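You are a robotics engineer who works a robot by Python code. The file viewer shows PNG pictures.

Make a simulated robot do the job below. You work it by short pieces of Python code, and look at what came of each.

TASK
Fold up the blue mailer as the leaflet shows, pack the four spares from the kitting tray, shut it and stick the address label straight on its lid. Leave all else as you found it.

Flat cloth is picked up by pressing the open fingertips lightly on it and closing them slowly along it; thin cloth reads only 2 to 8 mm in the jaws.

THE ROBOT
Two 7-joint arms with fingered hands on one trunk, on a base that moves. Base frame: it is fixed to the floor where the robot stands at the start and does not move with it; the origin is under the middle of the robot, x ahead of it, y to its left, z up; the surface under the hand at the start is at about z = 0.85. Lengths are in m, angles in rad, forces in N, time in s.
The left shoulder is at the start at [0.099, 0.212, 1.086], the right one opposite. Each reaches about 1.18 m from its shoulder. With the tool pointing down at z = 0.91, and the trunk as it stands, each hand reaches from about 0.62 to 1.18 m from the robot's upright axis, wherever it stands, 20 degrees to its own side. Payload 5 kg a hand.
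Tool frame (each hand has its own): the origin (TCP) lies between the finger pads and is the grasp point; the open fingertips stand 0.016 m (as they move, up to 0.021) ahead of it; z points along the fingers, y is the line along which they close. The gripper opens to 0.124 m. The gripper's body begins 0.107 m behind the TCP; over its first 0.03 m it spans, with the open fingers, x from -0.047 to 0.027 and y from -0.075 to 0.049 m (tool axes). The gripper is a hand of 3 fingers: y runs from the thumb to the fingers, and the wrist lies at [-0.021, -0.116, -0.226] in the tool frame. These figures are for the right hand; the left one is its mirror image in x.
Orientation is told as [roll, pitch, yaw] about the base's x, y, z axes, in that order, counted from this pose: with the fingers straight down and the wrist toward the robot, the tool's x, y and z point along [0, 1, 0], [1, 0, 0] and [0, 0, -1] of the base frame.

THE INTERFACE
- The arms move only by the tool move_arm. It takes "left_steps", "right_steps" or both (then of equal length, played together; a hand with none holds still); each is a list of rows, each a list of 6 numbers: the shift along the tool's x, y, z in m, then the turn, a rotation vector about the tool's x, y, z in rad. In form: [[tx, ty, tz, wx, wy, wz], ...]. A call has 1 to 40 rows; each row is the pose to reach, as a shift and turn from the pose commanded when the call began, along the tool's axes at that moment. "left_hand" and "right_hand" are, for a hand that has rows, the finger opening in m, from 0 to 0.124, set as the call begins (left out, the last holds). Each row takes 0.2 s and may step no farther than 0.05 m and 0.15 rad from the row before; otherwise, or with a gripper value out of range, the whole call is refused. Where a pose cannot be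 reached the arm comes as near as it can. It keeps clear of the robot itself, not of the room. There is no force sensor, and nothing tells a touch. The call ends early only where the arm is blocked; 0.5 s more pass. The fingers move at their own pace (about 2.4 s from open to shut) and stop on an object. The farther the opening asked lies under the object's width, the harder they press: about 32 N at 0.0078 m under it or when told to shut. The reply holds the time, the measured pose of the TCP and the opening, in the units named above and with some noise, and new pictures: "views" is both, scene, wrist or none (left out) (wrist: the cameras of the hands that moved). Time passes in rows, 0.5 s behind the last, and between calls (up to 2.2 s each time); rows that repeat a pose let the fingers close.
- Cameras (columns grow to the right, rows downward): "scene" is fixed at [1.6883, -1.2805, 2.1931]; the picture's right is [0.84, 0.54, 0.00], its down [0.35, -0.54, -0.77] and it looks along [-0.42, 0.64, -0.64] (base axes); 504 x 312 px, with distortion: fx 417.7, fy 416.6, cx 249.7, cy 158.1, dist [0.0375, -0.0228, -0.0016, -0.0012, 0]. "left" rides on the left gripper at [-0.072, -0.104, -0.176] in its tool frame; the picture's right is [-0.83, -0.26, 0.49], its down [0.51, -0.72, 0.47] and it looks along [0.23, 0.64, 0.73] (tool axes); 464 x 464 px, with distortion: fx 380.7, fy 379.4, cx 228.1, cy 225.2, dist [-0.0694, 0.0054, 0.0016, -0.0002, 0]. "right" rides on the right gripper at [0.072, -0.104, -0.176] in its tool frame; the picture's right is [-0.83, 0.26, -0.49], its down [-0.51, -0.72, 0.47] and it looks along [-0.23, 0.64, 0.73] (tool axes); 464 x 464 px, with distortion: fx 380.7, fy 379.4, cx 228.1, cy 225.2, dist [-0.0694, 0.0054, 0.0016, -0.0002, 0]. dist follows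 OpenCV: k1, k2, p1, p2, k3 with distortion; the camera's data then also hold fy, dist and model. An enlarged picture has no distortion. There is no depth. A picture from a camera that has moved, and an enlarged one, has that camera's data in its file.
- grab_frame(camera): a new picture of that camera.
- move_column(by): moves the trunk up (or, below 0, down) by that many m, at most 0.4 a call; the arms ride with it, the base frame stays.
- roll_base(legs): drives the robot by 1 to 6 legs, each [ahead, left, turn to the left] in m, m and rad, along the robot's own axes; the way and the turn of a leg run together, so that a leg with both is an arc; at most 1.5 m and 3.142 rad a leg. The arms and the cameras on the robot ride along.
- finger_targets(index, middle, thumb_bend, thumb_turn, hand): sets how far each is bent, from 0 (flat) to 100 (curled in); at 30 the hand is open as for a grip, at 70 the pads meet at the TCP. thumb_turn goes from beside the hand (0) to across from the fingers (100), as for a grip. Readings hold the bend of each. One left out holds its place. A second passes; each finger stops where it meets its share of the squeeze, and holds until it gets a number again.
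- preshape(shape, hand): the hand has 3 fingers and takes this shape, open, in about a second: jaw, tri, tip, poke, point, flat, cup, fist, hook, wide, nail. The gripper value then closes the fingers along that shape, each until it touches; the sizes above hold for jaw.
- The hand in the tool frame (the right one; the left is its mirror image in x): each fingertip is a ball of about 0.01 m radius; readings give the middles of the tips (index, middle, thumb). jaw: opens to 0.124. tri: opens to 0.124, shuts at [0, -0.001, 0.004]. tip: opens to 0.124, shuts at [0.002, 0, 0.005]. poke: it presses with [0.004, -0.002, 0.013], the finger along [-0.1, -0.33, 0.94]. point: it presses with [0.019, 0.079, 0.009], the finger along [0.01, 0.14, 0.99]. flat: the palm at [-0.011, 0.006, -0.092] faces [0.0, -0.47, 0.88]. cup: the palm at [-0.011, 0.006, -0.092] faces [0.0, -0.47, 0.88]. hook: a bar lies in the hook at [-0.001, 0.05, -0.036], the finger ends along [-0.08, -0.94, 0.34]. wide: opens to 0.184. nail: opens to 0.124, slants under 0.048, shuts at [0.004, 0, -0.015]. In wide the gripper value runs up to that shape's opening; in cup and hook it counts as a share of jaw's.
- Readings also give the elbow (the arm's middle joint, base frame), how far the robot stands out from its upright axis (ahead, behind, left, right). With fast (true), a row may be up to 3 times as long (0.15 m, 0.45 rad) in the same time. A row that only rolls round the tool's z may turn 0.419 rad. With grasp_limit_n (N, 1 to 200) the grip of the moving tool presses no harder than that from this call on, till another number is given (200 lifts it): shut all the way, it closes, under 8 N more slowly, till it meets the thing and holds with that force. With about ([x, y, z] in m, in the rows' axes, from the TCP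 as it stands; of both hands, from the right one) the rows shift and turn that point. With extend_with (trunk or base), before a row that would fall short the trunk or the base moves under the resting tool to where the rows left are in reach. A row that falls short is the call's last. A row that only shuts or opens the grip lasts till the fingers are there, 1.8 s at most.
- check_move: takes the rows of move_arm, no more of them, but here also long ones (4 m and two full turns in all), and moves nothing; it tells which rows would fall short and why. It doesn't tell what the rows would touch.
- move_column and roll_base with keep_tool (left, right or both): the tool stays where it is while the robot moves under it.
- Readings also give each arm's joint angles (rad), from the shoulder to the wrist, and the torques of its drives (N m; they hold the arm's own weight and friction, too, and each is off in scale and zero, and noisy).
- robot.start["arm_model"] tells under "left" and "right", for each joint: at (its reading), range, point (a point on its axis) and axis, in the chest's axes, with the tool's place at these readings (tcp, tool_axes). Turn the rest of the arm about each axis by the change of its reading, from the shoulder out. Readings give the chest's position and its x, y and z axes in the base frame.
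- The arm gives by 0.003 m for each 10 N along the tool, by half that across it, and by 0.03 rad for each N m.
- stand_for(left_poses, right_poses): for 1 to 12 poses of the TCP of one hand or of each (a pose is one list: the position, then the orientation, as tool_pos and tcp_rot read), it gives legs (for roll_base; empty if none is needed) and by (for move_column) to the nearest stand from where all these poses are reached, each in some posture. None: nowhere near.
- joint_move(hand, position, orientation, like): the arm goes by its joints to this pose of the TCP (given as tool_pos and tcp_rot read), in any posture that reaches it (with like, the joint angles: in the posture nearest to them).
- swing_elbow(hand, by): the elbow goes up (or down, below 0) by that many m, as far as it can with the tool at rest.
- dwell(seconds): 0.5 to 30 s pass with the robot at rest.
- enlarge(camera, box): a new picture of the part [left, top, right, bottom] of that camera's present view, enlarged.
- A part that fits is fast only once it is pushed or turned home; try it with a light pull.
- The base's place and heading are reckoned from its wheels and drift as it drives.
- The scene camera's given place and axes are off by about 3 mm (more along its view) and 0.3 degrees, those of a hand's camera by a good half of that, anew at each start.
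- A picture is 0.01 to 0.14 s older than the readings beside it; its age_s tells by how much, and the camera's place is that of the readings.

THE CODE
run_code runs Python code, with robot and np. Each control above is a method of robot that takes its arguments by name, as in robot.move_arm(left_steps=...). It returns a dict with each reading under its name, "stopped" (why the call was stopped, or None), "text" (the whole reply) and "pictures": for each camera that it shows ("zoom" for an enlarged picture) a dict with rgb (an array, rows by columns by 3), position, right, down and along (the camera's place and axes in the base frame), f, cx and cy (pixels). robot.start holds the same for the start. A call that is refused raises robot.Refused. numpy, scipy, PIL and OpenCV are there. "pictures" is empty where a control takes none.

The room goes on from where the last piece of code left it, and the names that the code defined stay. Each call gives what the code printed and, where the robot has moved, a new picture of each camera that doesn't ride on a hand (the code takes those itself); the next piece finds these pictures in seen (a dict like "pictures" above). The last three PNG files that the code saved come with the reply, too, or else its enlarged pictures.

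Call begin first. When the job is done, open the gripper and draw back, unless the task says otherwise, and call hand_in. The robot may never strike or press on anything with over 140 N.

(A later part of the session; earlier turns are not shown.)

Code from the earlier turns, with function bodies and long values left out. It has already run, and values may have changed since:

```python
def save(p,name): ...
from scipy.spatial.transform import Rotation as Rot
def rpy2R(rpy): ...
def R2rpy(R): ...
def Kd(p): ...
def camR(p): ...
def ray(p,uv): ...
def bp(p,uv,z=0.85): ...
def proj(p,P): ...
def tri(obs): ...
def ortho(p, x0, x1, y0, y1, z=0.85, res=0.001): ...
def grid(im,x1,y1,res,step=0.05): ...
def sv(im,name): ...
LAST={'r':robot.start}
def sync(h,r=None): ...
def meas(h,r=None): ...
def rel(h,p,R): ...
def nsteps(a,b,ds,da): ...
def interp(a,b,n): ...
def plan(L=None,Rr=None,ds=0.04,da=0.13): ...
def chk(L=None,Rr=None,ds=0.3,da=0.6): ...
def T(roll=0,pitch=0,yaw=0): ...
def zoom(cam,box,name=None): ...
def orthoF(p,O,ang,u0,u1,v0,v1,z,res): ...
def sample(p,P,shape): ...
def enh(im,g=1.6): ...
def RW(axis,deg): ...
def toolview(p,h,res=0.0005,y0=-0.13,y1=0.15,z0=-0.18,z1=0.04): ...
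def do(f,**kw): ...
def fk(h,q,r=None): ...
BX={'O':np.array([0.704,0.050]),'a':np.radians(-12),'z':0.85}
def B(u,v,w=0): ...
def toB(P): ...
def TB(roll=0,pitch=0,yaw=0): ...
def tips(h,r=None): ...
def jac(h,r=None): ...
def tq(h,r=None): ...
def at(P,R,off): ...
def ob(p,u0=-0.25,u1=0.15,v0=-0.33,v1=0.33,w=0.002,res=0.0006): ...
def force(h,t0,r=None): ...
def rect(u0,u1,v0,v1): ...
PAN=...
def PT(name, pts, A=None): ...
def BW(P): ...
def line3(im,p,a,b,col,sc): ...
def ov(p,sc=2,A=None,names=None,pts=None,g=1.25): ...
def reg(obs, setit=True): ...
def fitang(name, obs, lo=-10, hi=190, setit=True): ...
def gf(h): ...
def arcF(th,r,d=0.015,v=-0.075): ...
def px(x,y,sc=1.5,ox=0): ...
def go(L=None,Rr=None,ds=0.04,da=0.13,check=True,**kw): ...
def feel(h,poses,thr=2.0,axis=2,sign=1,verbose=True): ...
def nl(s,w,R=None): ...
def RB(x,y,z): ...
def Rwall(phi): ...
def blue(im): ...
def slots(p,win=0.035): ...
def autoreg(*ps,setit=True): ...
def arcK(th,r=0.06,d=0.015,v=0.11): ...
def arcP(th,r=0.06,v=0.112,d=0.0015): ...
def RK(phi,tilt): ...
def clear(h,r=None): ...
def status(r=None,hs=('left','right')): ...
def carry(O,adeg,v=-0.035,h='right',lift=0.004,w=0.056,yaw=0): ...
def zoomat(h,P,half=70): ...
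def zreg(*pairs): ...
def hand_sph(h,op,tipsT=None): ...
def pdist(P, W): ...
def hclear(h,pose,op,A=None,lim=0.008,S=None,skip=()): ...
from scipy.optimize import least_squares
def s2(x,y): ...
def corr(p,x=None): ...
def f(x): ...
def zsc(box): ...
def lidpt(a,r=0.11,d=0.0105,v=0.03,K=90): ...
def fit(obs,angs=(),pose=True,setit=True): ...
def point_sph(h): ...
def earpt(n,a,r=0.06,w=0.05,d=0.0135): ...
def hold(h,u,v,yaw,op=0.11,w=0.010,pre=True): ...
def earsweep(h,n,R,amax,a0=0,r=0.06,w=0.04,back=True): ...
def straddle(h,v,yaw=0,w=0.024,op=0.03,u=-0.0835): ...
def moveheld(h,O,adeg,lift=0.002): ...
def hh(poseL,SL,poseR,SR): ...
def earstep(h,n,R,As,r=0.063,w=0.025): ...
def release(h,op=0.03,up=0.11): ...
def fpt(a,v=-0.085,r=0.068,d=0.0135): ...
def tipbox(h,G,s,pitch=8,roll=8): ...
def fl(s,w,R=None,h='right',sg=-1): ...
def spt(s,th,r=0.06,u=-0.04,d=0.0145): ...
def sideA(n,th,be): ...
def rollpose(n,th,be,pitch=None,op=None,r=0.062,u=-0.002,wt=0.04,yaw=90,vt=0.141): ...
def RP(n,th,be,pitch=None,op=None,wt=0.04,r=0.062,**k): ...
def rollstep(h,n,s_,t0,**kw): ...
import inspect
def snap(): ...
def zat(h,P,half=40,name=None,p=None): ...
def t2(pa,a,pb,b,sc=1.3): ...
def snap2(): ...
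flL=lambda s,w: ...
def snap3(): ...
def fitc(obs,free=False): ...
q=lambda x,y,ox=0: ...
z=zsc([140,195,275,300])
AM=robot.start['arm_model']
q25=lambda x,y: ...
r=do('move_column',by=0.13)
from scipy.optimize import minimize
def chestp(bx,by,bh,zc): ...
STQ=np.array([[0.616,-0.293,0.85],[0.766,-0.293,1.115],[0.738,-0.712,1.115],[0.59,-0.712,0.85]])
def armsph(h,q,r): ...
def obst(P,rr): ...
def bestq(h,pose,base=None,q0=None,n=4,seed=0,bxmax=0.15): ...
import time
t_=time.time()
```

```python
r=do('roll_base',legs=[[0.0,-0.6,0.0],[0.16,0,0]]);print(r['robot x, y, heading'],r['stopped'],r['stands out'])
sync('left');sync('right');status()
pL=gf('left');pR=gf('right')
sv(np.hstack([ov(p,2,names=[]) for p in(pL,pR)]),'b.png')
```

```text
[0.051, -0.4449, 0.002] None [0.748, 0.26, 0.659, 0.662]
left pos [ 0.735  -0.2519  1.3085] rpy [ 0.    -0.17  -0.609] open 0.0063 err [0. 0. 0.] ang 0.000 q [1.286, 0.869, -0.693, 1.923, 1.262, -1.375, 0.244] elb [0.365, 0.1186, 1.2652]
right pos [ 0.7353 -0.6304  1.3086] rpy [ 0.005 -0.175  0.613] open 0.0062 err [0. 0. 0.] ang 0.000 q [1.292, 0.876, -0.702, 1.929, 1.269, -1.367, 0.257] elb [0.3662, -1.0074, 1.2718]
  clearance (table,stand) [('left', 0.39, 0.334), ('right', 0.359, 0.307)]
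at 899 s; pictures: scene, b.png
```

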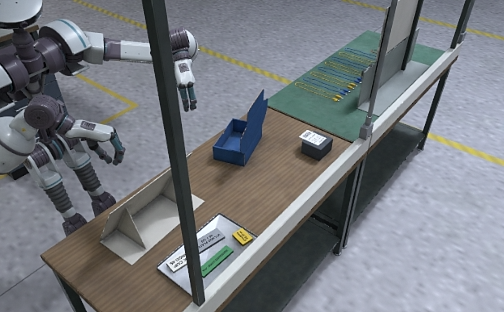

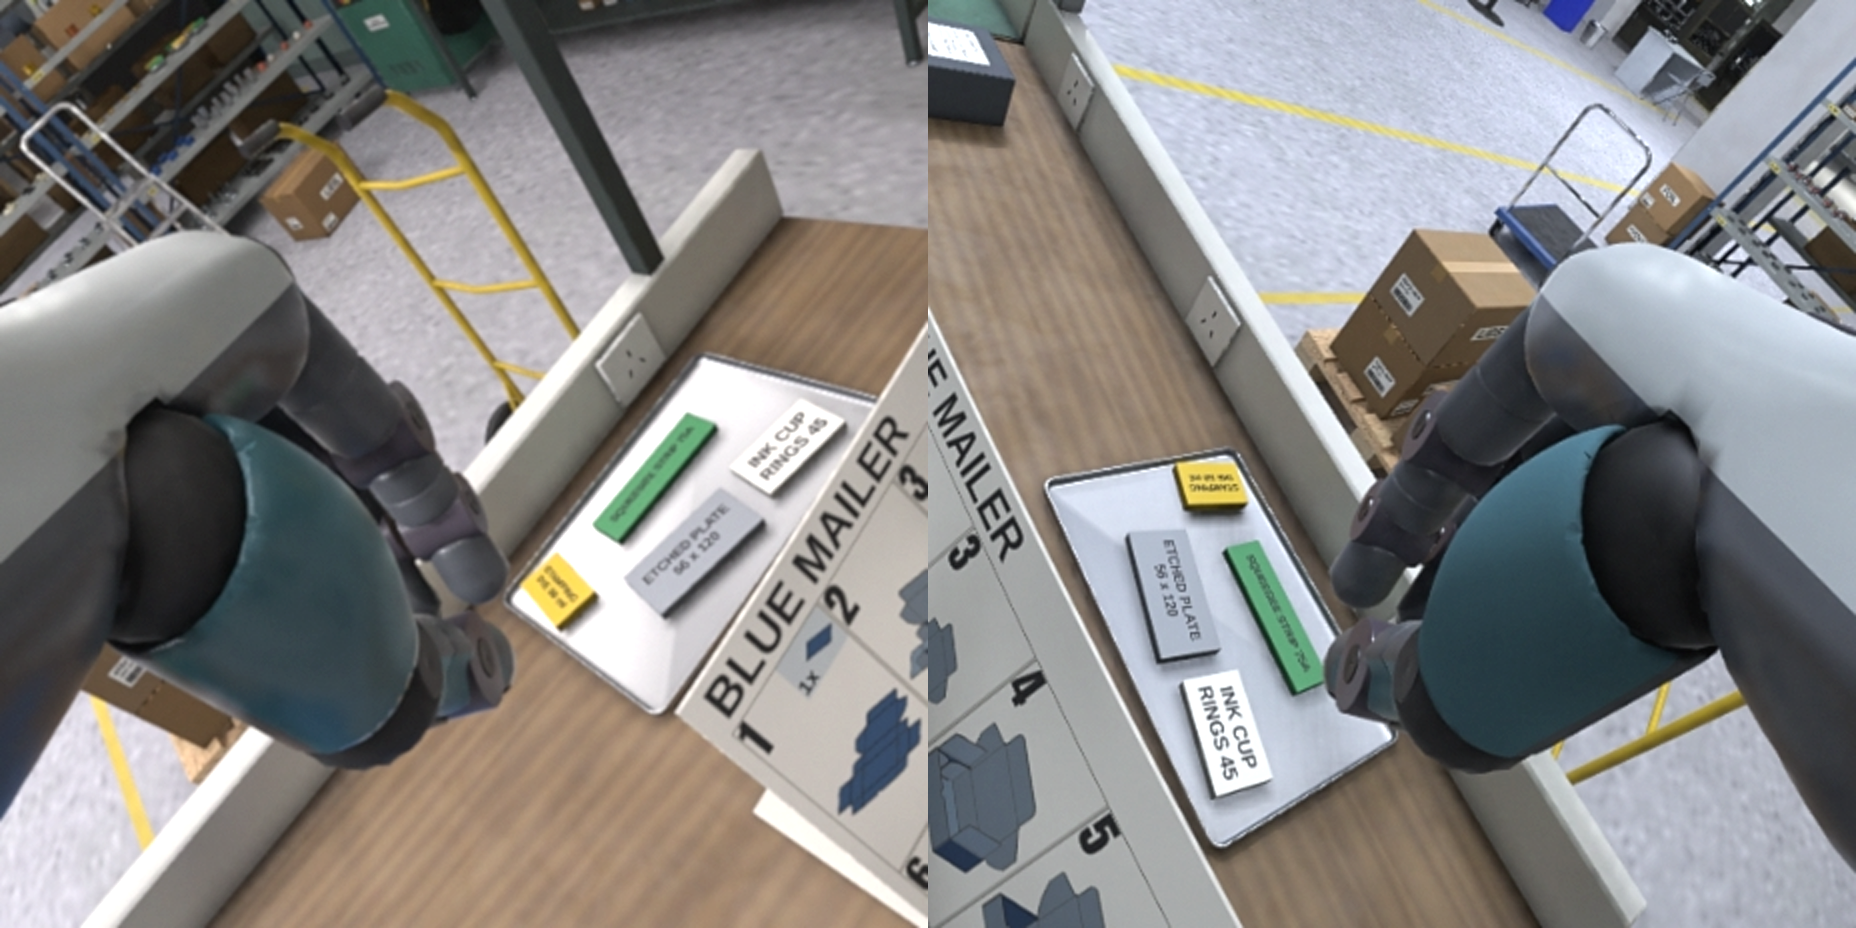

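```python
zl=zoom('left',[245,170,445,370]);zr=zoom('right',[45,215,255,425])
sv(np.hstack([grid(ov(z,2,names=[],g=1.0)) if False else ov(z,2,names=[],g=1.0) for z in(zl,zr)]),'b.png')
```

```text
at 899 s; pictures: b.png
```

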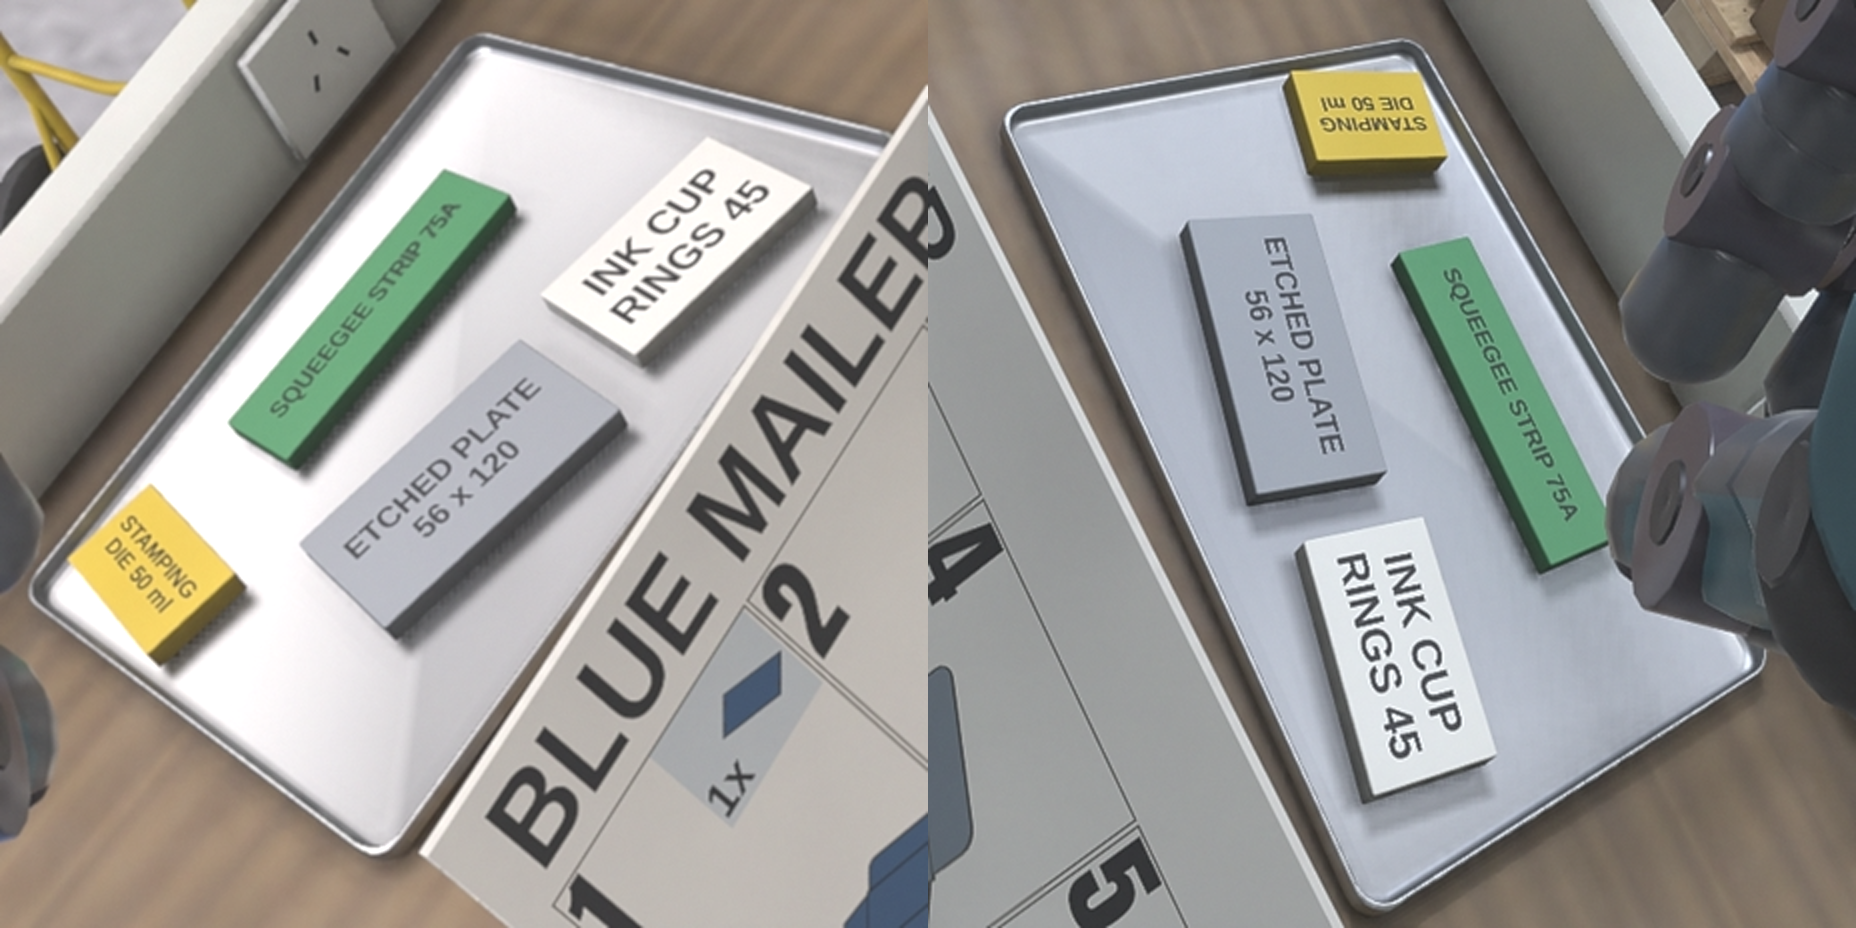

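```python
C={'yellow':[((152,652),(1291,70)),((68,558),(1421,72)),((151,485),(1446,155)),((236,573),(1318,160))],
'grey':[((390,626),(1187,220)),((301,544),(1311,214)),((520,340),(1386,472)),((622,410),(1256,496))],
'green':[((291,459),(1400,250)),((230,422),(1468,237)),((445,169),(1611,541)),((512,195),(1548,565))],
'white':[((637,358),(1306,540)),((542,295),(1423,517)),((709,138),(1496,756)),((813,189),(1373,795))],
'tray':[((375,856),(1007,108)),((31,590),(1413,40)),((480,33),(1763,668))],'yb':[((246,588),(1311,175))]}
IT={}
for n,cs in C.items():
    R_=[t2(zl,a,zr,(b[0]-928,b[1]),2) for a,b in cs];P=np.array([x[0] for x in R_])
    print(n,P.round(4).tolist(),[round(x[1]*1000,1) for x in R_])
    if len(P)==4:
        e1=(P[1]-P[0]+P[2]-P[3])/2;e2=(P[0]-P[3]+P[1]-P[2])/2
        ang=(np.degrees(np.arctan2(e1[1],e1[0]))*np.linalg.norm(e1)+(np.degrees(np.arctan2(e2[1],e2[0]))-90)*np.linalg.norm(e2))/(np.linalg.norm(e1)+np.linalg.norm(e2))
        IT[n]=dict(c=P.mean(0),a=ang,dx=np.linalg.norm(e1),dy=np.linalg.norm(e2));print('   ',IT[n])
q2=lambda x,y:((x+.5)/2-.5,(y+.5)/2-.5)
print('stand',bp(zl,q2(420,852),1.115),bp(zl,q2(927,88),1.115),bp(zr,q2(0,115),1.115),bp(zr,q2(1343-928,927),1.115))
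print('rail foot',bp(zl,q2(40,497),.85),bp(zl,q2(440,0),.85),bp(zr,q2(1447-928,0),.85))
print('post',t2(pL,(648,273),pL,(648,273),2)[0], bp(pL,q2(648,273),0.95),bp(pL,q2(648,273),0.97))
```

```text
yellow [[1.0351, -0.3401, 0.8683], [1.1053, -0.3598, 0.8652], [1.0876, -0.4079, 0.8662], [1.0224, -0.388, 0.8655]] [np.float64(2.6), np.float64(1.2), np.float64(0.9), np.float64(1.5)]
    {'c': array([ 1.0626, -0.3739,  0.8663]), 'a': np.float64(-16.826896411062), 'dx': np.float64(0.07055917643253244), 'dy': np.float64(0.050369053755050956)}
grey [[0.9469, -0.3956, 0.8667], [1.0034, -0.412, 0.8647], [0.9648, -0.5335, 0.8664], [0.9102, -0.5171, 0.8653]] [np.float64(2.7), np.float64(1.8), np.float64(1.1), np.float64(1.7)]
    {'c': array([ 0.9563, -0.4645,  0.8658]), 'a': np.float64(-16.98007235200868), 'dx': np.float64(0.05799037673575778), 'dy': np.float64(0.12718534641244134)}
green [[1.0311, -0.4453, 0.8669], [1.0712, -0.4514, 0.8649], [1.0449, -0.6083, 0.8657], [1.0069, -0.6022, 0.8672]] [np.float64(3.4), np.float64(1.4), np.float64(3.2), np.float64(0.6)]
    {'c': array([ 1.0385, -0.5268,  0.8662]), 'a': np.float64(-9.07813604002744), 'dx': np.float64(0.039589999285689834), 'dy': np.float64(0.15889269111060858)}
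white [[0.9179, -0.542, 0.8644], [0.9681, -0.5575, 0.8659], [0.9391, -0.6523, 0.8667], [0.8883, -0.637, 0.8664]] [np.float64(3.9), np.float64(1.9), np.float64(1.4), np.float64(2.2)]
    {'c': array([ 0.9284, -0.5972,  0.8659]), 'a': np.float64(-17.099112013494477), 'dx': np.float64(0.05279094023990291), 'dy': np.float64(0.0992810121653075)}
tray [[0.9071, -0.3154, 0.8591], [1.1161, -0.339, 0.8616], [1.0758, -0.6915, 0.864]] [np.float64(2.6), np.float64(1.4), np.float64(0.9)]
yb [[1.025, -0.3877, 0.8506]] [np.float64(2.0)]
stand [ 0.7616 -0.2875  1.115 ] [ 0.7497 -0.5045  1.115 ] [ 0.754  -0.4531  1.115 ] [ 0.7436 -0.6602  1.115 ]
rail foot [ 1.1547 -0.3834  0.85  ] [ 1.1224 -0.7198  0.85  ] [ 1.164  -0.3148  0.85  ]
post [ 0.5838 -0.2362  1.4651] [ 1.1338 -0.7251  0.95  ] [ 1.1124 -0.7061  0.97  ]
at 899 s; pictures: none, as the robot has not moved
```

```python
STQ=np.array([[0.612,-0.2875,0.85],[0.762,-0.2875,1.115],[0.741,-0.707,1.115],[0.59,-0.707,0.85]])
def obst(P,rr):
    d={'stand':(pdist(P,STQ)-rr).min(),'post':(np.hypot(P[:,0]-1.135,P[:,1]+0.71)-0.03-rr).min()}
    d['rail']=(np.hypot(np.maximum(1.19+0.096*P[:,1]-P[:,0],0),np.maximum(P[:,2]-0.97,0))-rr).min()
    d['lid']=min((pdist(P,BW(PT(n,PAN[n][3])))-rr).min() for n in('lid','tuck','wL','wR'))
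    return d
G={'green':((1.0385,-0.527),-9),'white':((0.928,-0.597),73),'grey':((0.956,-0.4645),73),'yel':((1.03,-0.42),73),'yel0':((1.03,-0.42),-17)}
for h,base in[('right',(0.12,-0.55,0,1.25)),('right',(0.12,-0.45,0,1.25)),('right',(0.12,-0.55,0,1.33)),('left',(0.12,-0.55,0,1.3))]:
  for nm,(pos,yaw) in G.items():
    if h=='left' and yaw==73: yaw=-107
    o=bestq(h,(np.array([*pos,0.868]),T(0,0,yaw)),base=base,n=2)
    print(h,base,nm,None if o is None else (o[0][:7].round(2).tolist(),o[1]))
```

```text
right (0.12, -0.55, 0, 1.25) green ([2.08, 0.26, -1.99, 1.28, 1.04, -1.01, 1.46], {'stand': 0.011, 'post': 0.146, 'rail': 0.084, 'lid': 0.353})
right (0.12, -0.55, 0, 1.25) white ([1.65, 0.6, -1.27, 1.43, 1.58, -1.03, -0.58], {'stand': 0.058, 'post': 0.119, 'rail': 0.156, 'lid': 0.511})
right (0.12, -0.55, 0, 1.25) grey ([1.81, 0.37, -1.51, 1.25, 1.67, -0.9, -0.5], {'stand': -0.003, 'post': 0.118, 'rail': 0.141, 'lid': 0.385})
right (0.12, -0.55, 0, 1.25) yel ([1.68, 0.1, -1.12, 0.84, 1.45, -1.11, -0.72], {'stand': -0.047, 'post': 0.098, 'rail': 0.075, 'lid': 0.367})
right (0.12, -0.55, 0, 1.25) yel0 ([2.1, 0.02, -2.06, 1.11, 1.16, -1.1, 1.62], {'stand': 0.012, 'post': 0.247, 'rail': 0.102, 'lid': 0.241})
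right (0.12, -0.45, 0, 1.25) green ([2.13, 0.42, -2.05, 1.37, 1.05, -0.93, 1.42], {'stand': 0.013, 'post': 0.146, 'rail': 0.084, 'lid': 0.353})
right (0.12, -0.45, 0, 1.25) white ([1.83, 0.75, -1.56, 1.43, 1.87, -0.91, -0.77], {'stand': 0.042, 'post': 0.124, 'rail': 0.156, 'lid': 0.511})
right (0.12, -0.45, 0, 1.25) grey ([1.83, 0.52, -1.55, 1.32, 1.78, -0.89, -0.62], {'stand': -0.022, 'post': 0.12, 'rail': 0.141, 'lid': 0.385})
right (0.12, -0.45, 0, 1.25) yel ([2.15, 0.21, -2.27, 0.96, 2.74, -0.69, -1.11], {'stand': 0.043, 'post': 0.102, 'rail': 0.075, 'lid': 0.367})
right (0.12, -0.45, 0, 1.25) yel0 ([2.24, 0.13, -2.27, 1.28, 1.24, -0.94, 1.69], {'stand': 0.029, 'post': 0.247, 'rail': 0.102, 'lid': 0.241})
right (0.12, -0.55, 0, 1.33) green ([1.57, 0.21, -1.63, 1.03, 0.78, -1.05, 1.24], {'stand': -0.025, 'post': 0.146, 'rail': 0.084, 'lid': 0.353})
right (0.12, -0.55, 0, 1.33) white ([1.5, 0.51, -1.51, 1.2, 1.78, -0.86, -0.78], {'stand': 0.045, 'post': 0.124, 'rail': 0.156, 'lid': 0.511})
right (0.12, -0.55, 0, 1.33) grey ([1.86, 0.14, -2.3, 0.99, 2.74, -0.55, -1.09], {'stand': 0.036, 'post': 0.13, 'rail': 0.141, 'lid': 0.385})
right (0.12, -0.55, 0, 1.33) yel None
right (0.12, -0.55, 0, 1.33) yel0 ([1.86, -0.18, -2.44, 0.82, 1.48, -0.83, 1.57], {'stand': 0.017, 'post': 0.247, 'rail': 0.102, 'lid': 0.241})
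left (0.12, -0.55, 0, 1.3) green ([1.91, 0.32, -2.06, 1.19, 1.14, -0.69, 1.07], {'stand': 0.009, 'post': 0.146, 'rail': 0.084, 'lid': 0.248})
left (0.12, -0.55, 0, 1.3) white ([1.75, 0.25, -1.76, 0.93, 2.26, -1.12, -1.43], {'stand': -0.009, 'post': 0.153, 'rail': 0.125, 'lid': 0.241})
left (0.12, -0.55, 0, 1.3) grey ([1.85, 0.34, -2.04, 0.84, 2.57, -1.17, -1.69], {'stand': 0.015, 'post': 0.243, 'rail': 0.11, 'lid': 0.183})
left (0.12, -0.55, 0, 1.3) yel None
left (0.12, -0.55, 0, 1.3) yel0 ([1.79, 0.55, -1.81, 1.26, 1.17, -0.69, 0.66], {'stand': -0.013, 'post': 0.247, 'rail': 0.102, 'lid': 0.16})
at 899 s; pictures: none, as the robot has not moved
```

```python
def bestq2(h,poses,starts,lidw=True,dmin=0.38):
    lo,hi=np.array(AM[h]['range']).T;out=[];n=len(poses)
    for b0,q0 in starts:
        x0=np.r_[b0,np.tile(q0,n)]
        def con(x):
            r=chestp(*x[:4]);e=[]
            for i,ps in enumerate(poses):
                tcp,Rt,_,_=fk(h,x[4+7*i:11+7*i],r);e+=list(np.r_[tcp-ps[0],0.2*Rot.from_matrix(Rt@ps[1].T).as_rotvec()]*10)
            return np.array(e)
        def ds_(x):
            r=chestp(*x[:4]);D=[]
            for i in range(n):
                P,rr,_,_=armsph(h,x[4+7*i:11+7*i],r);d=obst(P,rr)
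                if not lidw:d.pop('lid')
                D.append(d)
            return D
        cost=lambda x:np.log(np.exp(-np.array([v for d in ds_(x) for v in d.values()])*100).sum())/10
        b7=[(a+.15,b-.15) for a,b in zip(lo,hi)];b7[3]=(0.5,2.3)
        s=minimize(cost,x0,constraints=[{'type':'eq','fun':con},{'type':'ineq','fun':lambda x:10*(0.539+0.1*x[1]-x[0]-dmin)}],bounds=[(-0.2,0.3),(-1.2,0.5),(-1.0,1.0),(1.12,1.37)]+b7*n,method='SLSQP',options={'maxiter':60,'ftol':1e-4})
        if np.abs(con(s.x)).max()<0.02: out.append((s.fun,s.x,ds_(s.x)))
    if not out: print('none');return
    f,x,D=min(out,key=lambda t:t[0])
    print(h,'base',x[:4].round(2).tolist())
    for i in range(n):print('    ',x[4+7*i:11+7*i].round(2).tolist(),{k:round(float(v),3) for k,v in D[i].items()})
    return x
ps_=lambda p_,yaw:(np.array([*p_,0.868]),T(0,0,yaw))
qa=[2.1,0.4,-1.9,1.2,1.5,-1.0,0.8];qb=[2.1,0.4,-1.7,1.2,2.2,-1.0,-1.0]
for h,nm,pos,yaw in[('right','green',(1.0385,-0.527),-9),('left','green',(1.0385,-0.527),-9),('right','white',(0.928,-0.597),73),('right','grey',(0.956,-0.4645),73),('left','grey',(0.956,-0.4645),-107),('left','yel',(1.04,-0.40),-107),('left','yel',(1.04,-0.40),-17),('right','yel',(1.04,-0.40),-17)]:
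    print(nm,yaw,end=' ');q0=qa if abs(yaw)<40 else qb
    bestq2(h,[ps_(pos,yaw)],[([0.1,-0.1,-0.5,1.2],q0),([0.05,-0.8,0.4,1.2],q0),([0.1,-0.45,0,1.2],q0)],lidw=False)
```

```text
green -9 right base [0.06, -0.97, 1.0, 1.37]
     [1.61, 0.48, -2.42, 0.52, 1.61, -0.86, 1.48] {'stand': 0.022, 'post': 0.146, 'rail': 0.084}
green -9 left base [0.16, 0.01, -1.0, 1.24]
     [2.31, 0.66, -2.42, 1.24, 1.27, -0.93, 1.66] {'stand': 0.077, 'post': 0.146, 'rail': 0.084}
white 73 right base [0.09, -0.7, 0.07, 1.16]
     [2.46, 0.35, -2.24, 1.4, 2.44, -0.54, -0.67] {'stand': 0.074, 'post': 0.121, 'rail': 0.156}
grey 73 right base [0.08, -0.84, 0.95, 1.37]
     [1.77, 0.82, -2.41, 1.06, 2.6, -0.32, -0.73] {'stand': 0.079, 'post': 0.121, 'rail': 0.141}
grey -107 left base [0.15, -0.03, -1.0, 1.12]
     [1.98, 1.18, -1.32, 1.48, 1.87, -1.09, -0.66] {'stand': 0.143, 'post': 0.243, 'rail': 0.109}
yel -107 left base [0.16, 0.02, -0.56, 1.12]
     [2.15, 0.45, -1.55, 0.88, 2.07, -1.17, -0.98] {'stand': 0.197, 'post': 0.269, 'rail': 0.041}
yel -17 left base [0.16, 0.05, -0.72, 1.12]
     [2.08, 0.67, -1.44, 1.41, 0.88, -1.37, 1.2] {'stand': 0.099, 'post': 0.262, 'rail': 0.094}
yel -17 right base [0.13, -0.32, 0.36, 1.36]
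     [1.83, 0.67, -2.36, 1.33, 0.99, -0.82, 1.78] {'stand': 0.052, 'post': 0.262, 'rail': 0.094}
at 899 s; pictures: none, as the robot has not moved
```

```python
old=dict(BX)
PS=[ps_((1.0385,-0.527),-9),ps_((0.956,-0.4645),-107),ps_((0.928,-0.597),-107),ps_((1.04,-0.41),-17)]
qc=[2.1,0.7,-1.7,1.3,1.6,-1.0,0.3]
for O in[(0.7228,0.0962),(0.72,0.22),(0.72,0.32)]:
    BX['O']=np.array(O);print(O)
    x=bestq2('left',PS,[([0.13,-0.1,-0.9,1.22],qc)])
BX.update(old)
```

```text
(0.7228, 0.0962)
left base [0.16, 0.05, -1.0, 1.19]
     [1.43, 0.23, -0.04, 1.19, -0.24, -1.59, 0.67] {'stand': 0.012, 'post': 0.146, 'rail': 0.084, 'lid': 0.141}
     [2.16, 0.97, -1.83, 1.29, 2.1, -0.85, -0.76] {'stand': 0.143, 'post': 0.243, 'rail': 0.11, 'lid': -0.032}
     [1.58, 0.46, -0.45, 0.99, 1.1, -1.41, -0.74] {'stand': 0.058, 'post': 0.153, 'rail': 0.121, 'lid': 0.038}
     [1.65, 0.98, -1.07, 1.52, 0.72, -1.41, 1.19] {'stand': 0.098, 'post': 0.253, 'rail': 0.093, 'lid': -0.034}
(0.72, 0.22)
left base [0.15, -0.09, -1.0, 1.12]
     [1.43, 0.79, -0.41, 1.58, 0.4, -1.76, 0.96] {'stand': 0.088, 'post': 0.146, 'rail': 0.084, 'lid': 0.135}
     [1.23, 0.72, 0.08, 1.57, 1.19, -1.8, -0.71] {'stand': 0.135, 'post': 0.243, 'rail': 0.109, 'lid': 0.153}
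     [1.48, 0.74, -0.36, 1.42, 1.28, -1.55, -0.59] {'stand': 0.104, 'post': 0.153, 'rail': 0.121, 'lid': 0.154}
     [1.13, 0.76, 0.06, 1.79, 0.37, -1.79, 0.62] {'stand': 0.096, 'post': 0.253, 'rail': 0.093, 'lid': 0.136}
(0.72, 0.32)
left base [0.17, 0.1, -0.98, 1.12]
     [1.93, 0.57, -1.1, 1.08, 0.62, -1.53, 1.19] {'stand': 0.064, 'post': 0.146, 'rail': 0.084, 'lid': 0.142}
     [1.57, 0.5, -0.24, 1.22, 1.04, -1.64, -0.71] {'stand': 0.135, 'post': 0.243, 'rail': 0.109, 'lid': 0.151}
     [1.82, 0.4, -0.59, 0.86, 1.16, -1.41, -0.71] {'stand': 0.067, 'post': 0.153, 'rail': 0.121, 'lid': 0.199}
     [1.99, 0.9, -1.3, 1.45, 0.83, -1.43, 1.22] {'stand': 0.102, 'post': 0.253, 'rail': 0.093, 'lid': 0.012}
at 899 s; pictures: none, as the robot has not moved
```

```python
def obst(P,rr):
    d={'stand':(pdist(P,STQ)-rr).min(),'post':(np.hypot(P[:,0]-1.135,P[:,1]+0.71)-0.03-rr).min()}
    d['rail']=(np.hypot(np.maximum(1.19+0.096*P[:,1]-P[:,0],0),np.maximum(P[:,2]-0.97,0))-rr).min()
    d['lid']=min((pdist(P,BW(PT(n,PAN[n][3])))-rr).min() for n in('lid','tuck','wL','wR','SR','F'))
    d['table']=(np.hypot(np.maximum(0.539+0.1*P[:,1]-P[:,0],0),np.maximum(P[:,2]-0.85,0))-rr)[:-3].min()
    return d
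src=inspect.getsource(bestq2).replace('(-1.0,1.0)','(-1.45,1.0)').replace("x[4+7*i:11+7*i].round(2).tolist(),","x[4+7*i:11+7*i].round(2).tolist(),fk(h,x[4+7*i:11+7*i],chestp(*x[:4]))[2][3].round(2),")
exec(src)
qd=[1.45,0.75,-0.4,1.5,0.8,-1.6,0.2]
for O in[(0.7228,0.0962),(0.72,0.25)]:
    BX['O']=np.array(O);print(O)
    x=bestq2('left',PS,[([0.13,-0.1,-1.0,1.15],qd)],dmin=0.39)
BX.update(old)
```

```text
(0.7228, 0.0962)
left base [0.12, -0.26, -1.06, 1.37]
     [1.0, 1.19, -1.17, 1.42, 0.68, -1.05, 1.4] [ 0.77 -0.1   1.24] {'stand': 0.037, 'post': 0.146, 'rail': 0.084, 'lid': 0.085, 'table': 0.121}
     [0.37, 0.77, 0.24, 1.31, 1.26, -1.47, -1.14] [ 0.66 -0.09  1.04] {'stand': 0.043, 'post': 0.243, 'rail': 0.11, 'lid': 0.053, 'table': 0.121}
     [0.85, 1.08, -0.84, 1.23, 1.77, -0.96, -0.98] [ 0.76 -0.12  1.19] {'stand': 0.031, 'post': 0.153, 'rail': 0.123, 'lid': 0.093, 'table': 0.121}
     [0.24, 1.28, -0.36, 1.56, 0.68, -0.94, 1.13] [0.73 0.02 1.22] {'stand': 0.06, 'post': 0.253, 'rail': 0.093, 'lid': 0.037, 'table': 0.121}
(0.72, 0.25)
left base [0.14, -0.09, -1.17, 1.37]
     [0.97, 0.97, -0.94, 1.19, 0.58, -1.18, 1.32] [ 0.78 -0.08  1.18] {'stand': 0.028, 'post': 0.146, 'rail': 0.084, 'lid': 0.151, 'table': 0.121}
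     [0.82, 1.16, -0.85, 1.19, 1.87, -0.9, -1.0] [0.79 0.01 1.21] {'stand': 0.118, 'post': 0.243, 'rail': 0.11, 'lid': 0.105, 'table': 0.121}
     [1.09, 0.94, -1.06, 0.98, 1.8, -0.91, -0.94] [ 0.78 -0.11  1.2 ] {'stand': 0.046, 'post': 0.153, 'rail': 0.123, 'lid': 0.186, 'table': 0.121}
     [0.55, 1.15, -0.56, 1.45, 0.6, -1.08, 1.18] [0.78 0.05 1.18] {'stand': 0.075, 'post': 0.253, 'rail': 0.093, 'lid': 0.065, 'table': 0.121}
at 899 s; pictures: none, as the robot has not moved
```

```python
def BP():
    return np.array(LAST['r']['robot x, y, heading'])
def drive(x,y,hd=None,**kw):
    b=BP();hd=b[2] if hd is None else hd
    d=np.array([x,y])-b[:2];c,s=np.cos(b[2]),np.sin(b[2]);legs=[]
    if np.linalg.norm(d)>0.004:legs.append([float(c*d[0]+s*d[1]),float(-s*d[0]+c*d[1]),0.0])
    if abs(hd-b[2])>0.004:legs.append([0.0,0.0,float(hd-b[2])])
    r=do('roll_base',legs=legs,**kw);sync('left');sync('right');print('base',r['robot x, y, heading'],r['stopped'],r['stands out']);return r
go(L=[(np.array([0.58,-0.20,1.33]),T(0,-10,-20))],Rr=[(np.array([0.52,-0.74,1.33]),T(0,-10,25))],ds=0.03)
drive(0.05,-0.07)
r=do('move_column',by=-0.19,keep_tool='both');sync('left');sync('right');status();print(r['chest position'])
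pL=gf('left');sv(ov(pL,2),'b.png')
```

```text
left pos [ 0.577  -0.1998  1.3316] rpy [ 0.004 -0.174 -0.353] open 0.0064 err [-3.   0.2  1.6] ang 0.005 q [1.206, 1.162, -0.548, 2.339, 1.278, -1.473, 0.661] elb [0.2525, 0.2002, 1.3028]
right pos [ 0.5168 -0.7431  1.3311] rpy [ 0.001 -0.171  0.44 ] open 0.0062 err [-3.2 -3.1  1.1] ang 0.005 q [1.035, 1.527, -0.424, 2.396, 1.541, -1.173, 0.487] elb [0.1077, -1.1341, 1.3789]
  clearance (table,stand) [('left', 0.482, 0.441), ('right', 0.552, 0.444)]
base [0.0533, -0.0825, 0.01] None [0.591, 0.26, 0.735, 0.774]
left pos [0.5774 0.1631 1.3332] rpy [ 0.003 -0.177 -0.349] open 0.0064 err [0. 0. 0.] ang 0.000 q [2.046, 0.948, -0.414, 2.201, 1.548, -1.934, 0.744] elb [0.4234, 0.5115, 1.1883]
right pos [ 0.5172 -0.3796  1.334 ] rpy [-0.001 -0.171  0.442] open 0.0062 err [0. 0. 0.] ang 0.000 q [1.979, 1.164, -0.283, 2.229, 1.773, -1.847, 0.62] elb [0.3379, -0.7281, 1.1816]
  clearance (table,stand) [('left', 0.313, 0.643), ('right', 0.292, 0.32)]
[0.1173, -0.0817, 1.1875]
at 911 s; pictures: scene, b.png
```

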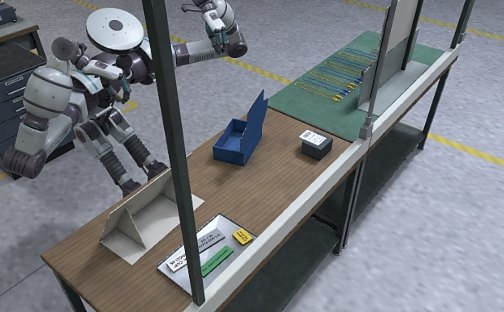

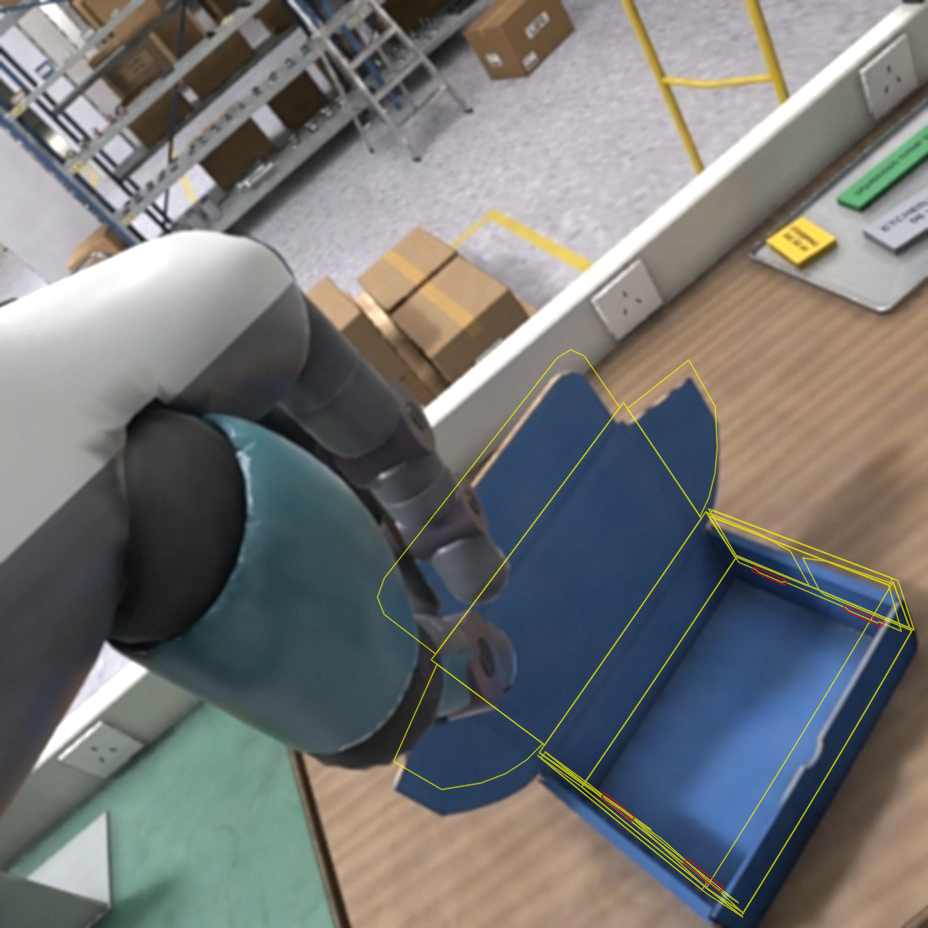

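```python
fitc([(pL,q2(898,597),(-1,-1,1)),(pL,q2(706,525),(1,-1,1)),(pL,q2(539,779),(1,1,1)),(pL,q2(713,918),(-1,1,1))])
go(L=[(B(-0.0835,0.025,0.2),TB(0,0,0))],lh=0.035,ds=0.03)
p=straddle('left',0.025,w=0.03,op=0.035)
moveheld('left',(0.715,0.31),14)
release('left',0.035,0.12)
status()
pL=gf('left');sv(np.hstack([ov(p,1.5,names=[]),ov(pL,1.5)]),'b.png')
```

```text
O [0.7119 0.1062] a 13.91 [0.1285 0.0825] res [1.4 0.8 1.2 1.3]
left pos [0.6268 0.1122 1.044 ] rpy [-0.003  0.001  0.241] open 0.0359 err [ 1.9672  1.7882 -6.    ] ang 0.004 q [1.969, 1.009, -1.127, 2.429, 1.093, -1.834, 1.484] elb [0.4104, 0.5213, 1.1506]
  clearance (table,stand) [('left', 0.283, 0.418)]
left pos [0.6264 0.1111 0.8758] rpy [-0.005 -0.001  0.241] open 0.0 err [ 1.5672  0.6882 -4.2   ] ang 0.005 q [1.717, 1.047, -1.33, 2.447, 0.707, -1.649, 1.552] elb [0.3817, 0.5285, 1.0744]
  clearance (table,stand) [('left', 0.143, 0.379)]
left pos [0.6282 0.3137 0.9977] rpy [-0.004  0.003  0.248] open 0.0368 err [ 0.2677 -0.3569 -2.3   ] ang 0.006 q [1.759, 1.518, -1.066, 2.356, 1.089, -1.377, 1.107] elb [0.1899, 0.6067, 1.1709]
right pos [ 0.5176 -0.3796  1.3325] rpy [ 0.    -0.171  0.442] open 0.0062 err [ 0.4  0.  -1.5] ang 0.001 q [1.991, 1.166, -0.291, 2.225, 1.775, -1.848, 0.62] elb [0.3419, -0.7287, 1.1803]
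  clearance (table,stand) [('left', 0.265, 0.588), ('right', 0.29, 0.319)]
at 926 s; pictures: scene, b.png
```

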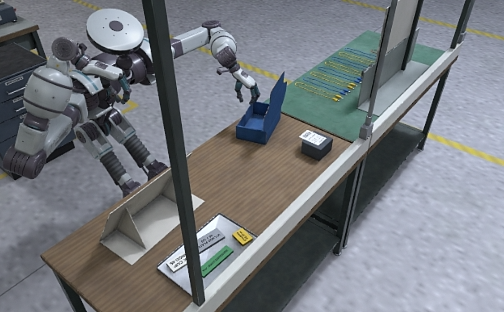

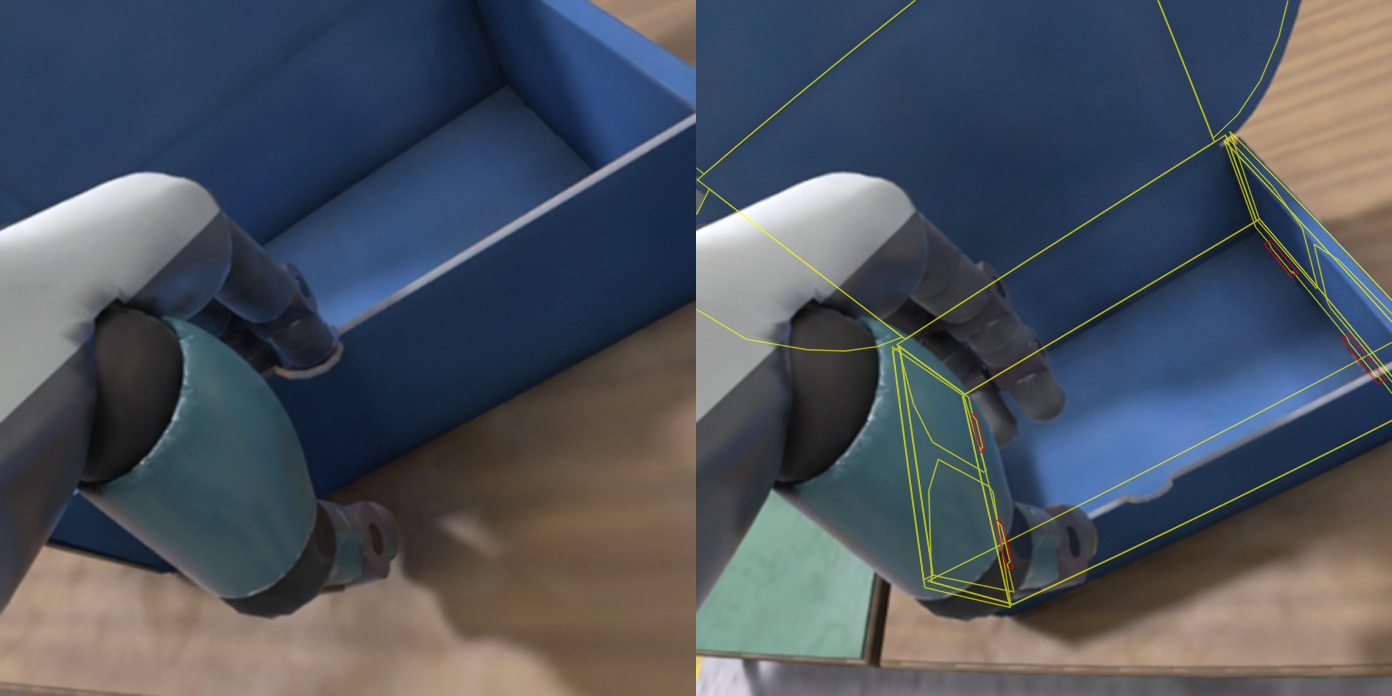

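```python
go(L=[(np.array([0.62,0.31,1.15]),T(0,0,5)),(np.array([0.66,0.30,1.28]),T(0,0,5))],ds=0.03)
t_=LAST['r']['t']
drive(0.12,-0.08,-1.0);status();print(LAST['r']['t']-t_,LAST['r']['chest position'])
pL=gf('left');sv(ov(pL,2,names=[]),'b.png')
```

```text
left pos [0.6624 0.2996 1.2751] rpy [0.003 0.003 0.088] open 0.0368 err [ 2.4 -0.4 -4.9] ang 0.004 q [2.244, 1.208, -0.915, 2.005, 1.435, -1.827, 0.782] elb [0.3255, 0.5697, 1.2199]
  clearance (table,stand) [('left', 0.394, 0.66)]
base [0.113, -0.0812, -1.009] None [0.689, 0.28, 0.739, 0.744]
left pos [ 0.7609 -0.4011  1.2762] rpy [ 0.007  0.    -0.927] open 0.0368 err [0. 0. 0.] ang 0.000 q [2.244, 1.206, -0.915, 2.004, 1.435, -1.829, 0.782] elb [0.8147, 0.0294, 1.2201]
right pos [ 0.106  -0.6345  1.3319] rpy [-0.003 -0.172 -0.577] open 0.0062 err [0. 0. 0.] ang 0.000 q [1.991, 1.166, -0.291, 2.225, 1.775, -1.847, 0.62] elb [-0.2826, -0.6654, 1.1816]
  clearance (table,stand) [('left', 0.27, 0.23), ('right', 0.618, 0.717)]
3.3999999999999773 [0.1513, -0.1375, 1.1843]
at 932 s; pictures: scene, b.png
```

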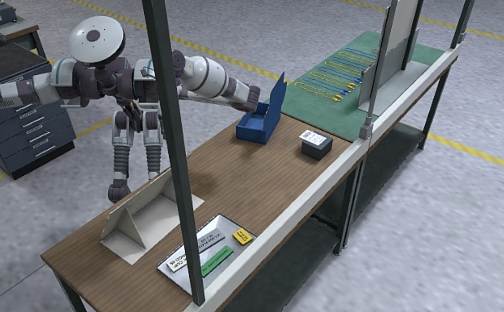

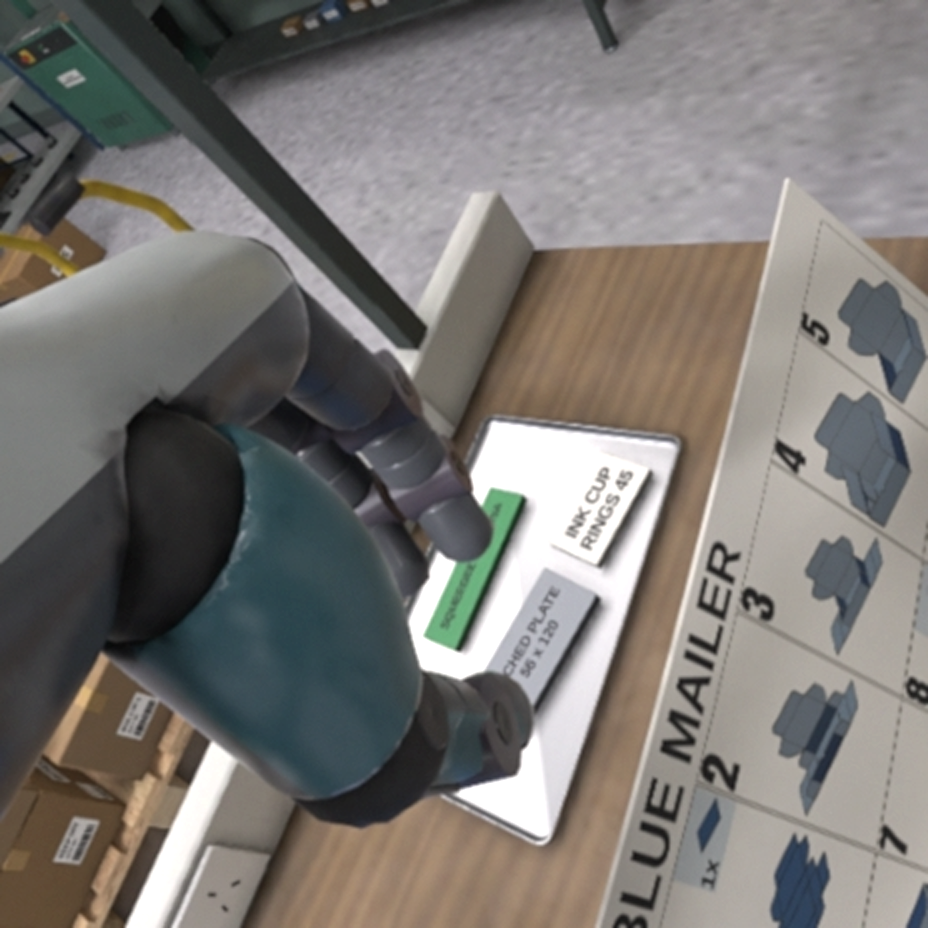

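```python
print('stand',bp(pL,q2(787,178),1.115),bp(pL,q2(597,927),1.115))
def rectP(n,I=None):
    I=I or IT[n];a=np.radians(I['a']);ex=np.array([np.cos(a),np.sin(a),0]);ey=np.array([-np.sin(a),np.cos(a),0])
    return np.array([I['c']+sx*ex*I['dx']/2+sy*ey*I['dy']/2 for sx,sy in((-1,1),(1,1),(1,-1),(-1,-1))])
for n in IT: IT[n]['c'][2]=0.866
def ovi(p,sc=2,names=None,pts=None):
    o=ov(p,sc,names=[],pts=pts,g=1.0)
    for n in (names or IT):
        W=rectP(n)
        for i in range(4):line3(o,p,W[i],W[(i+1)%4],(255,0,0),sc)
    return o
for n,pp,k in[('white',(598,563),0),('white',(552,545),1),('white',(651,468),3),('grey',(547,568),2),('grey',(597,594),3),('green',(456,648),0),('green',(425,636),1),('green',(491,489),2),('green',(524,496),3)]:
    print(n,(bp(pL,q2(*pp),0.866)-rectP(n)[k])[:2].round(4))
def cl(h='left'):
    P,rr,_,_=armsph(h,LAST['r'][h+'_joint angles'],LAST['r']);return {k:round(float(v),3) for k,v in obst(P,rr).items()}
go(L=[(np.array([0.98,-0.42,1.22]),T(0,0,-30))],ds=0.03);print(cl())
go(L=[(np.array([1.03,-0.50,1.06]),T(0,0,-12))],ds=0.03);print(cl())
pL=gf('left');sv(ovi(pL),'b.png')
```

```text
stand [ 0.7312 -0.7194  1.115 ] [ 0.7575 -0.3201  1.115 ]
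white [-0.0082 -0.0134]
white [-0.0107 -0.0098]
white [-0.0082 -0.012 ]
grey [-0.009  -0.0114]
grey [-0.0061 -0.011 ]
green [-0.0057 -0.0143]
green [-0.0077 -0.013 ]
green [-0.0066 -0.0104]
green [-0.0064 -0.0115]
left pos [ 0.9818 -0.4173  1.2195] rpy [-0.003  0.003 -0.529] open 0.0368 err [ 1.8  2.7 -0.5] ang 0.007 q [2.131, 1.192, -0.986, 1.623, 1.107, -1.719, 0.737] elb [0.8168, 0.0212, 1.1973]
  clearance (table,stand) [('left', 0.264, 0.199)]
{'stand': 0.195, 'post': 0.274, 'rail': 0.364, 'lid': 0.126, 'table': 0.265}
left pos [ 1.0297 -0.4977  1.0596] rpy [ 0.003  0.001 -0.211] open 0.0368 err [-0.3  2.3 -0.4] ang 0.004 q [2.005, 1.072, -1.148, 1.499, 0.89, -1.611, 1.093] elb [0.8183, -0.0471, 1.1522]
  clearance (table,stand) [('left', 0.238, 0.093)]
{'stand': 0.092, 'post': 0.176, 'rail': 0.21, 'lid': 0.149, 'table': 0.238}
at 936 s; pictures: scene, b.png
```

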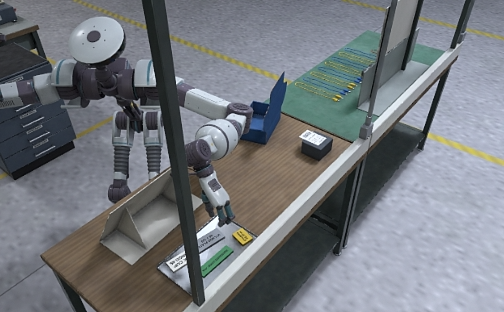

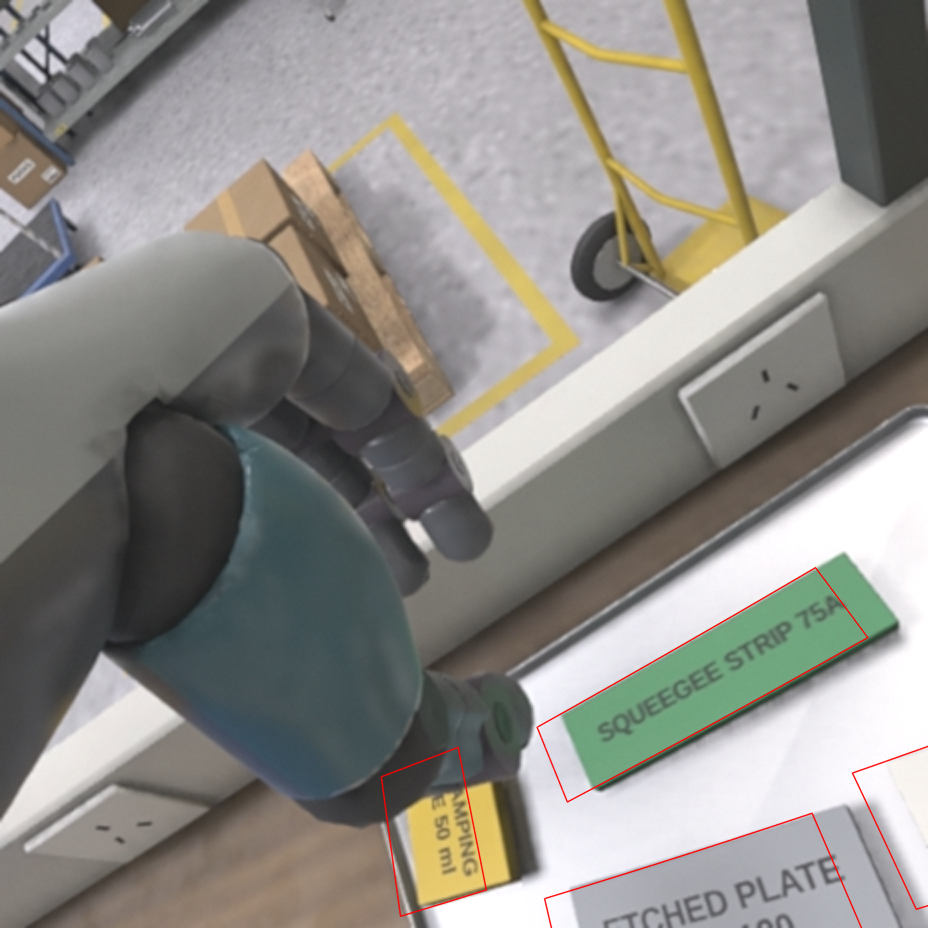

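```python
def setitem(n,p,pts,z=0.866):
    P=np.array([bp(p,q2(*x),z) for x,k in pts]);K=[k for x,k in pts];I=IT[n]
    def f(x): return (rectP(n,{**I,'c':np.array([x[0],x[1],z]),'a':x[2]})[K]-P)[:,:2].ravel()
    s=least_squares(f,[*I['c'][:2],I['a']],x_scale=[.01,.01,5]);d=s.x[:2]-I['c'][:2]
    I['c']=np.array([*s.x[:2],z]);I['a']=s.x[2];print(n,I['c'],round(I['a'],1),'shift',d.round(4),'res',(s.fun*1000).round(1));return d
d=setitem('green',pL,[((598,787),0),((562,715),1),((845,553),2),((899,620),3)])
for n in('grey','white','yellow'):IT[n]['c'][:2]+=d
STQ[:,:2]+=d
I=IT['green'];Rg=T(0,0,I['a']);cg=I['c'].copy();cg[:2]+=(Rg[:,0]*-0.002)[:2]
for z_ in(1.0,0.95,0.90):
    go(L=[(np.array([cg[0],cg[1],z_]),Rg)],lh=0.062,ds=0.02,quiet=True);c=cl();print(z_,c,LAST['r']['left_elbow'])
    if c['stand']<0.035:break
print(tips('left'))
pL=gf('left');sv(ovi(pL,pts=tips('left')*[1,1,0]+[0,0,0.866]),'b.png')
```

```text
green [ 1.0351 -0.5421  0.866 ] -8.9 shift [-0.0034 -0.0153] res [-0.1  1.5 -0.1 -0.6  0.6 -0.7 -0.4 -0.2]
1.0 {'stand': 0.064, 'post': 0.133, 'rail': 0.155, 'lid': 0.182, 'table': 0.218} [0.8149, -0.084, 1.1328]
0.95 {'stand': 0.051, 'post': 0.134, 'rail': 0.121, 'lid': 0.172, 'table': 0.197} [0.8143, -0.0797, 1.1098]
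0.9 {'stand': 0.048, 'post': 0.135, 'rail': 0.095, 'lid': 0.165, 'table': 0.152} [0.8133, -0.0765, 1.0977]
[[ 1.0732 -0.5581  0.8938]
 [ 1.0762 -0.535   0.8943]
 [ 0.9921 -0.5368  0.8968]]
at 940 s; pictures: scene, b.png
```

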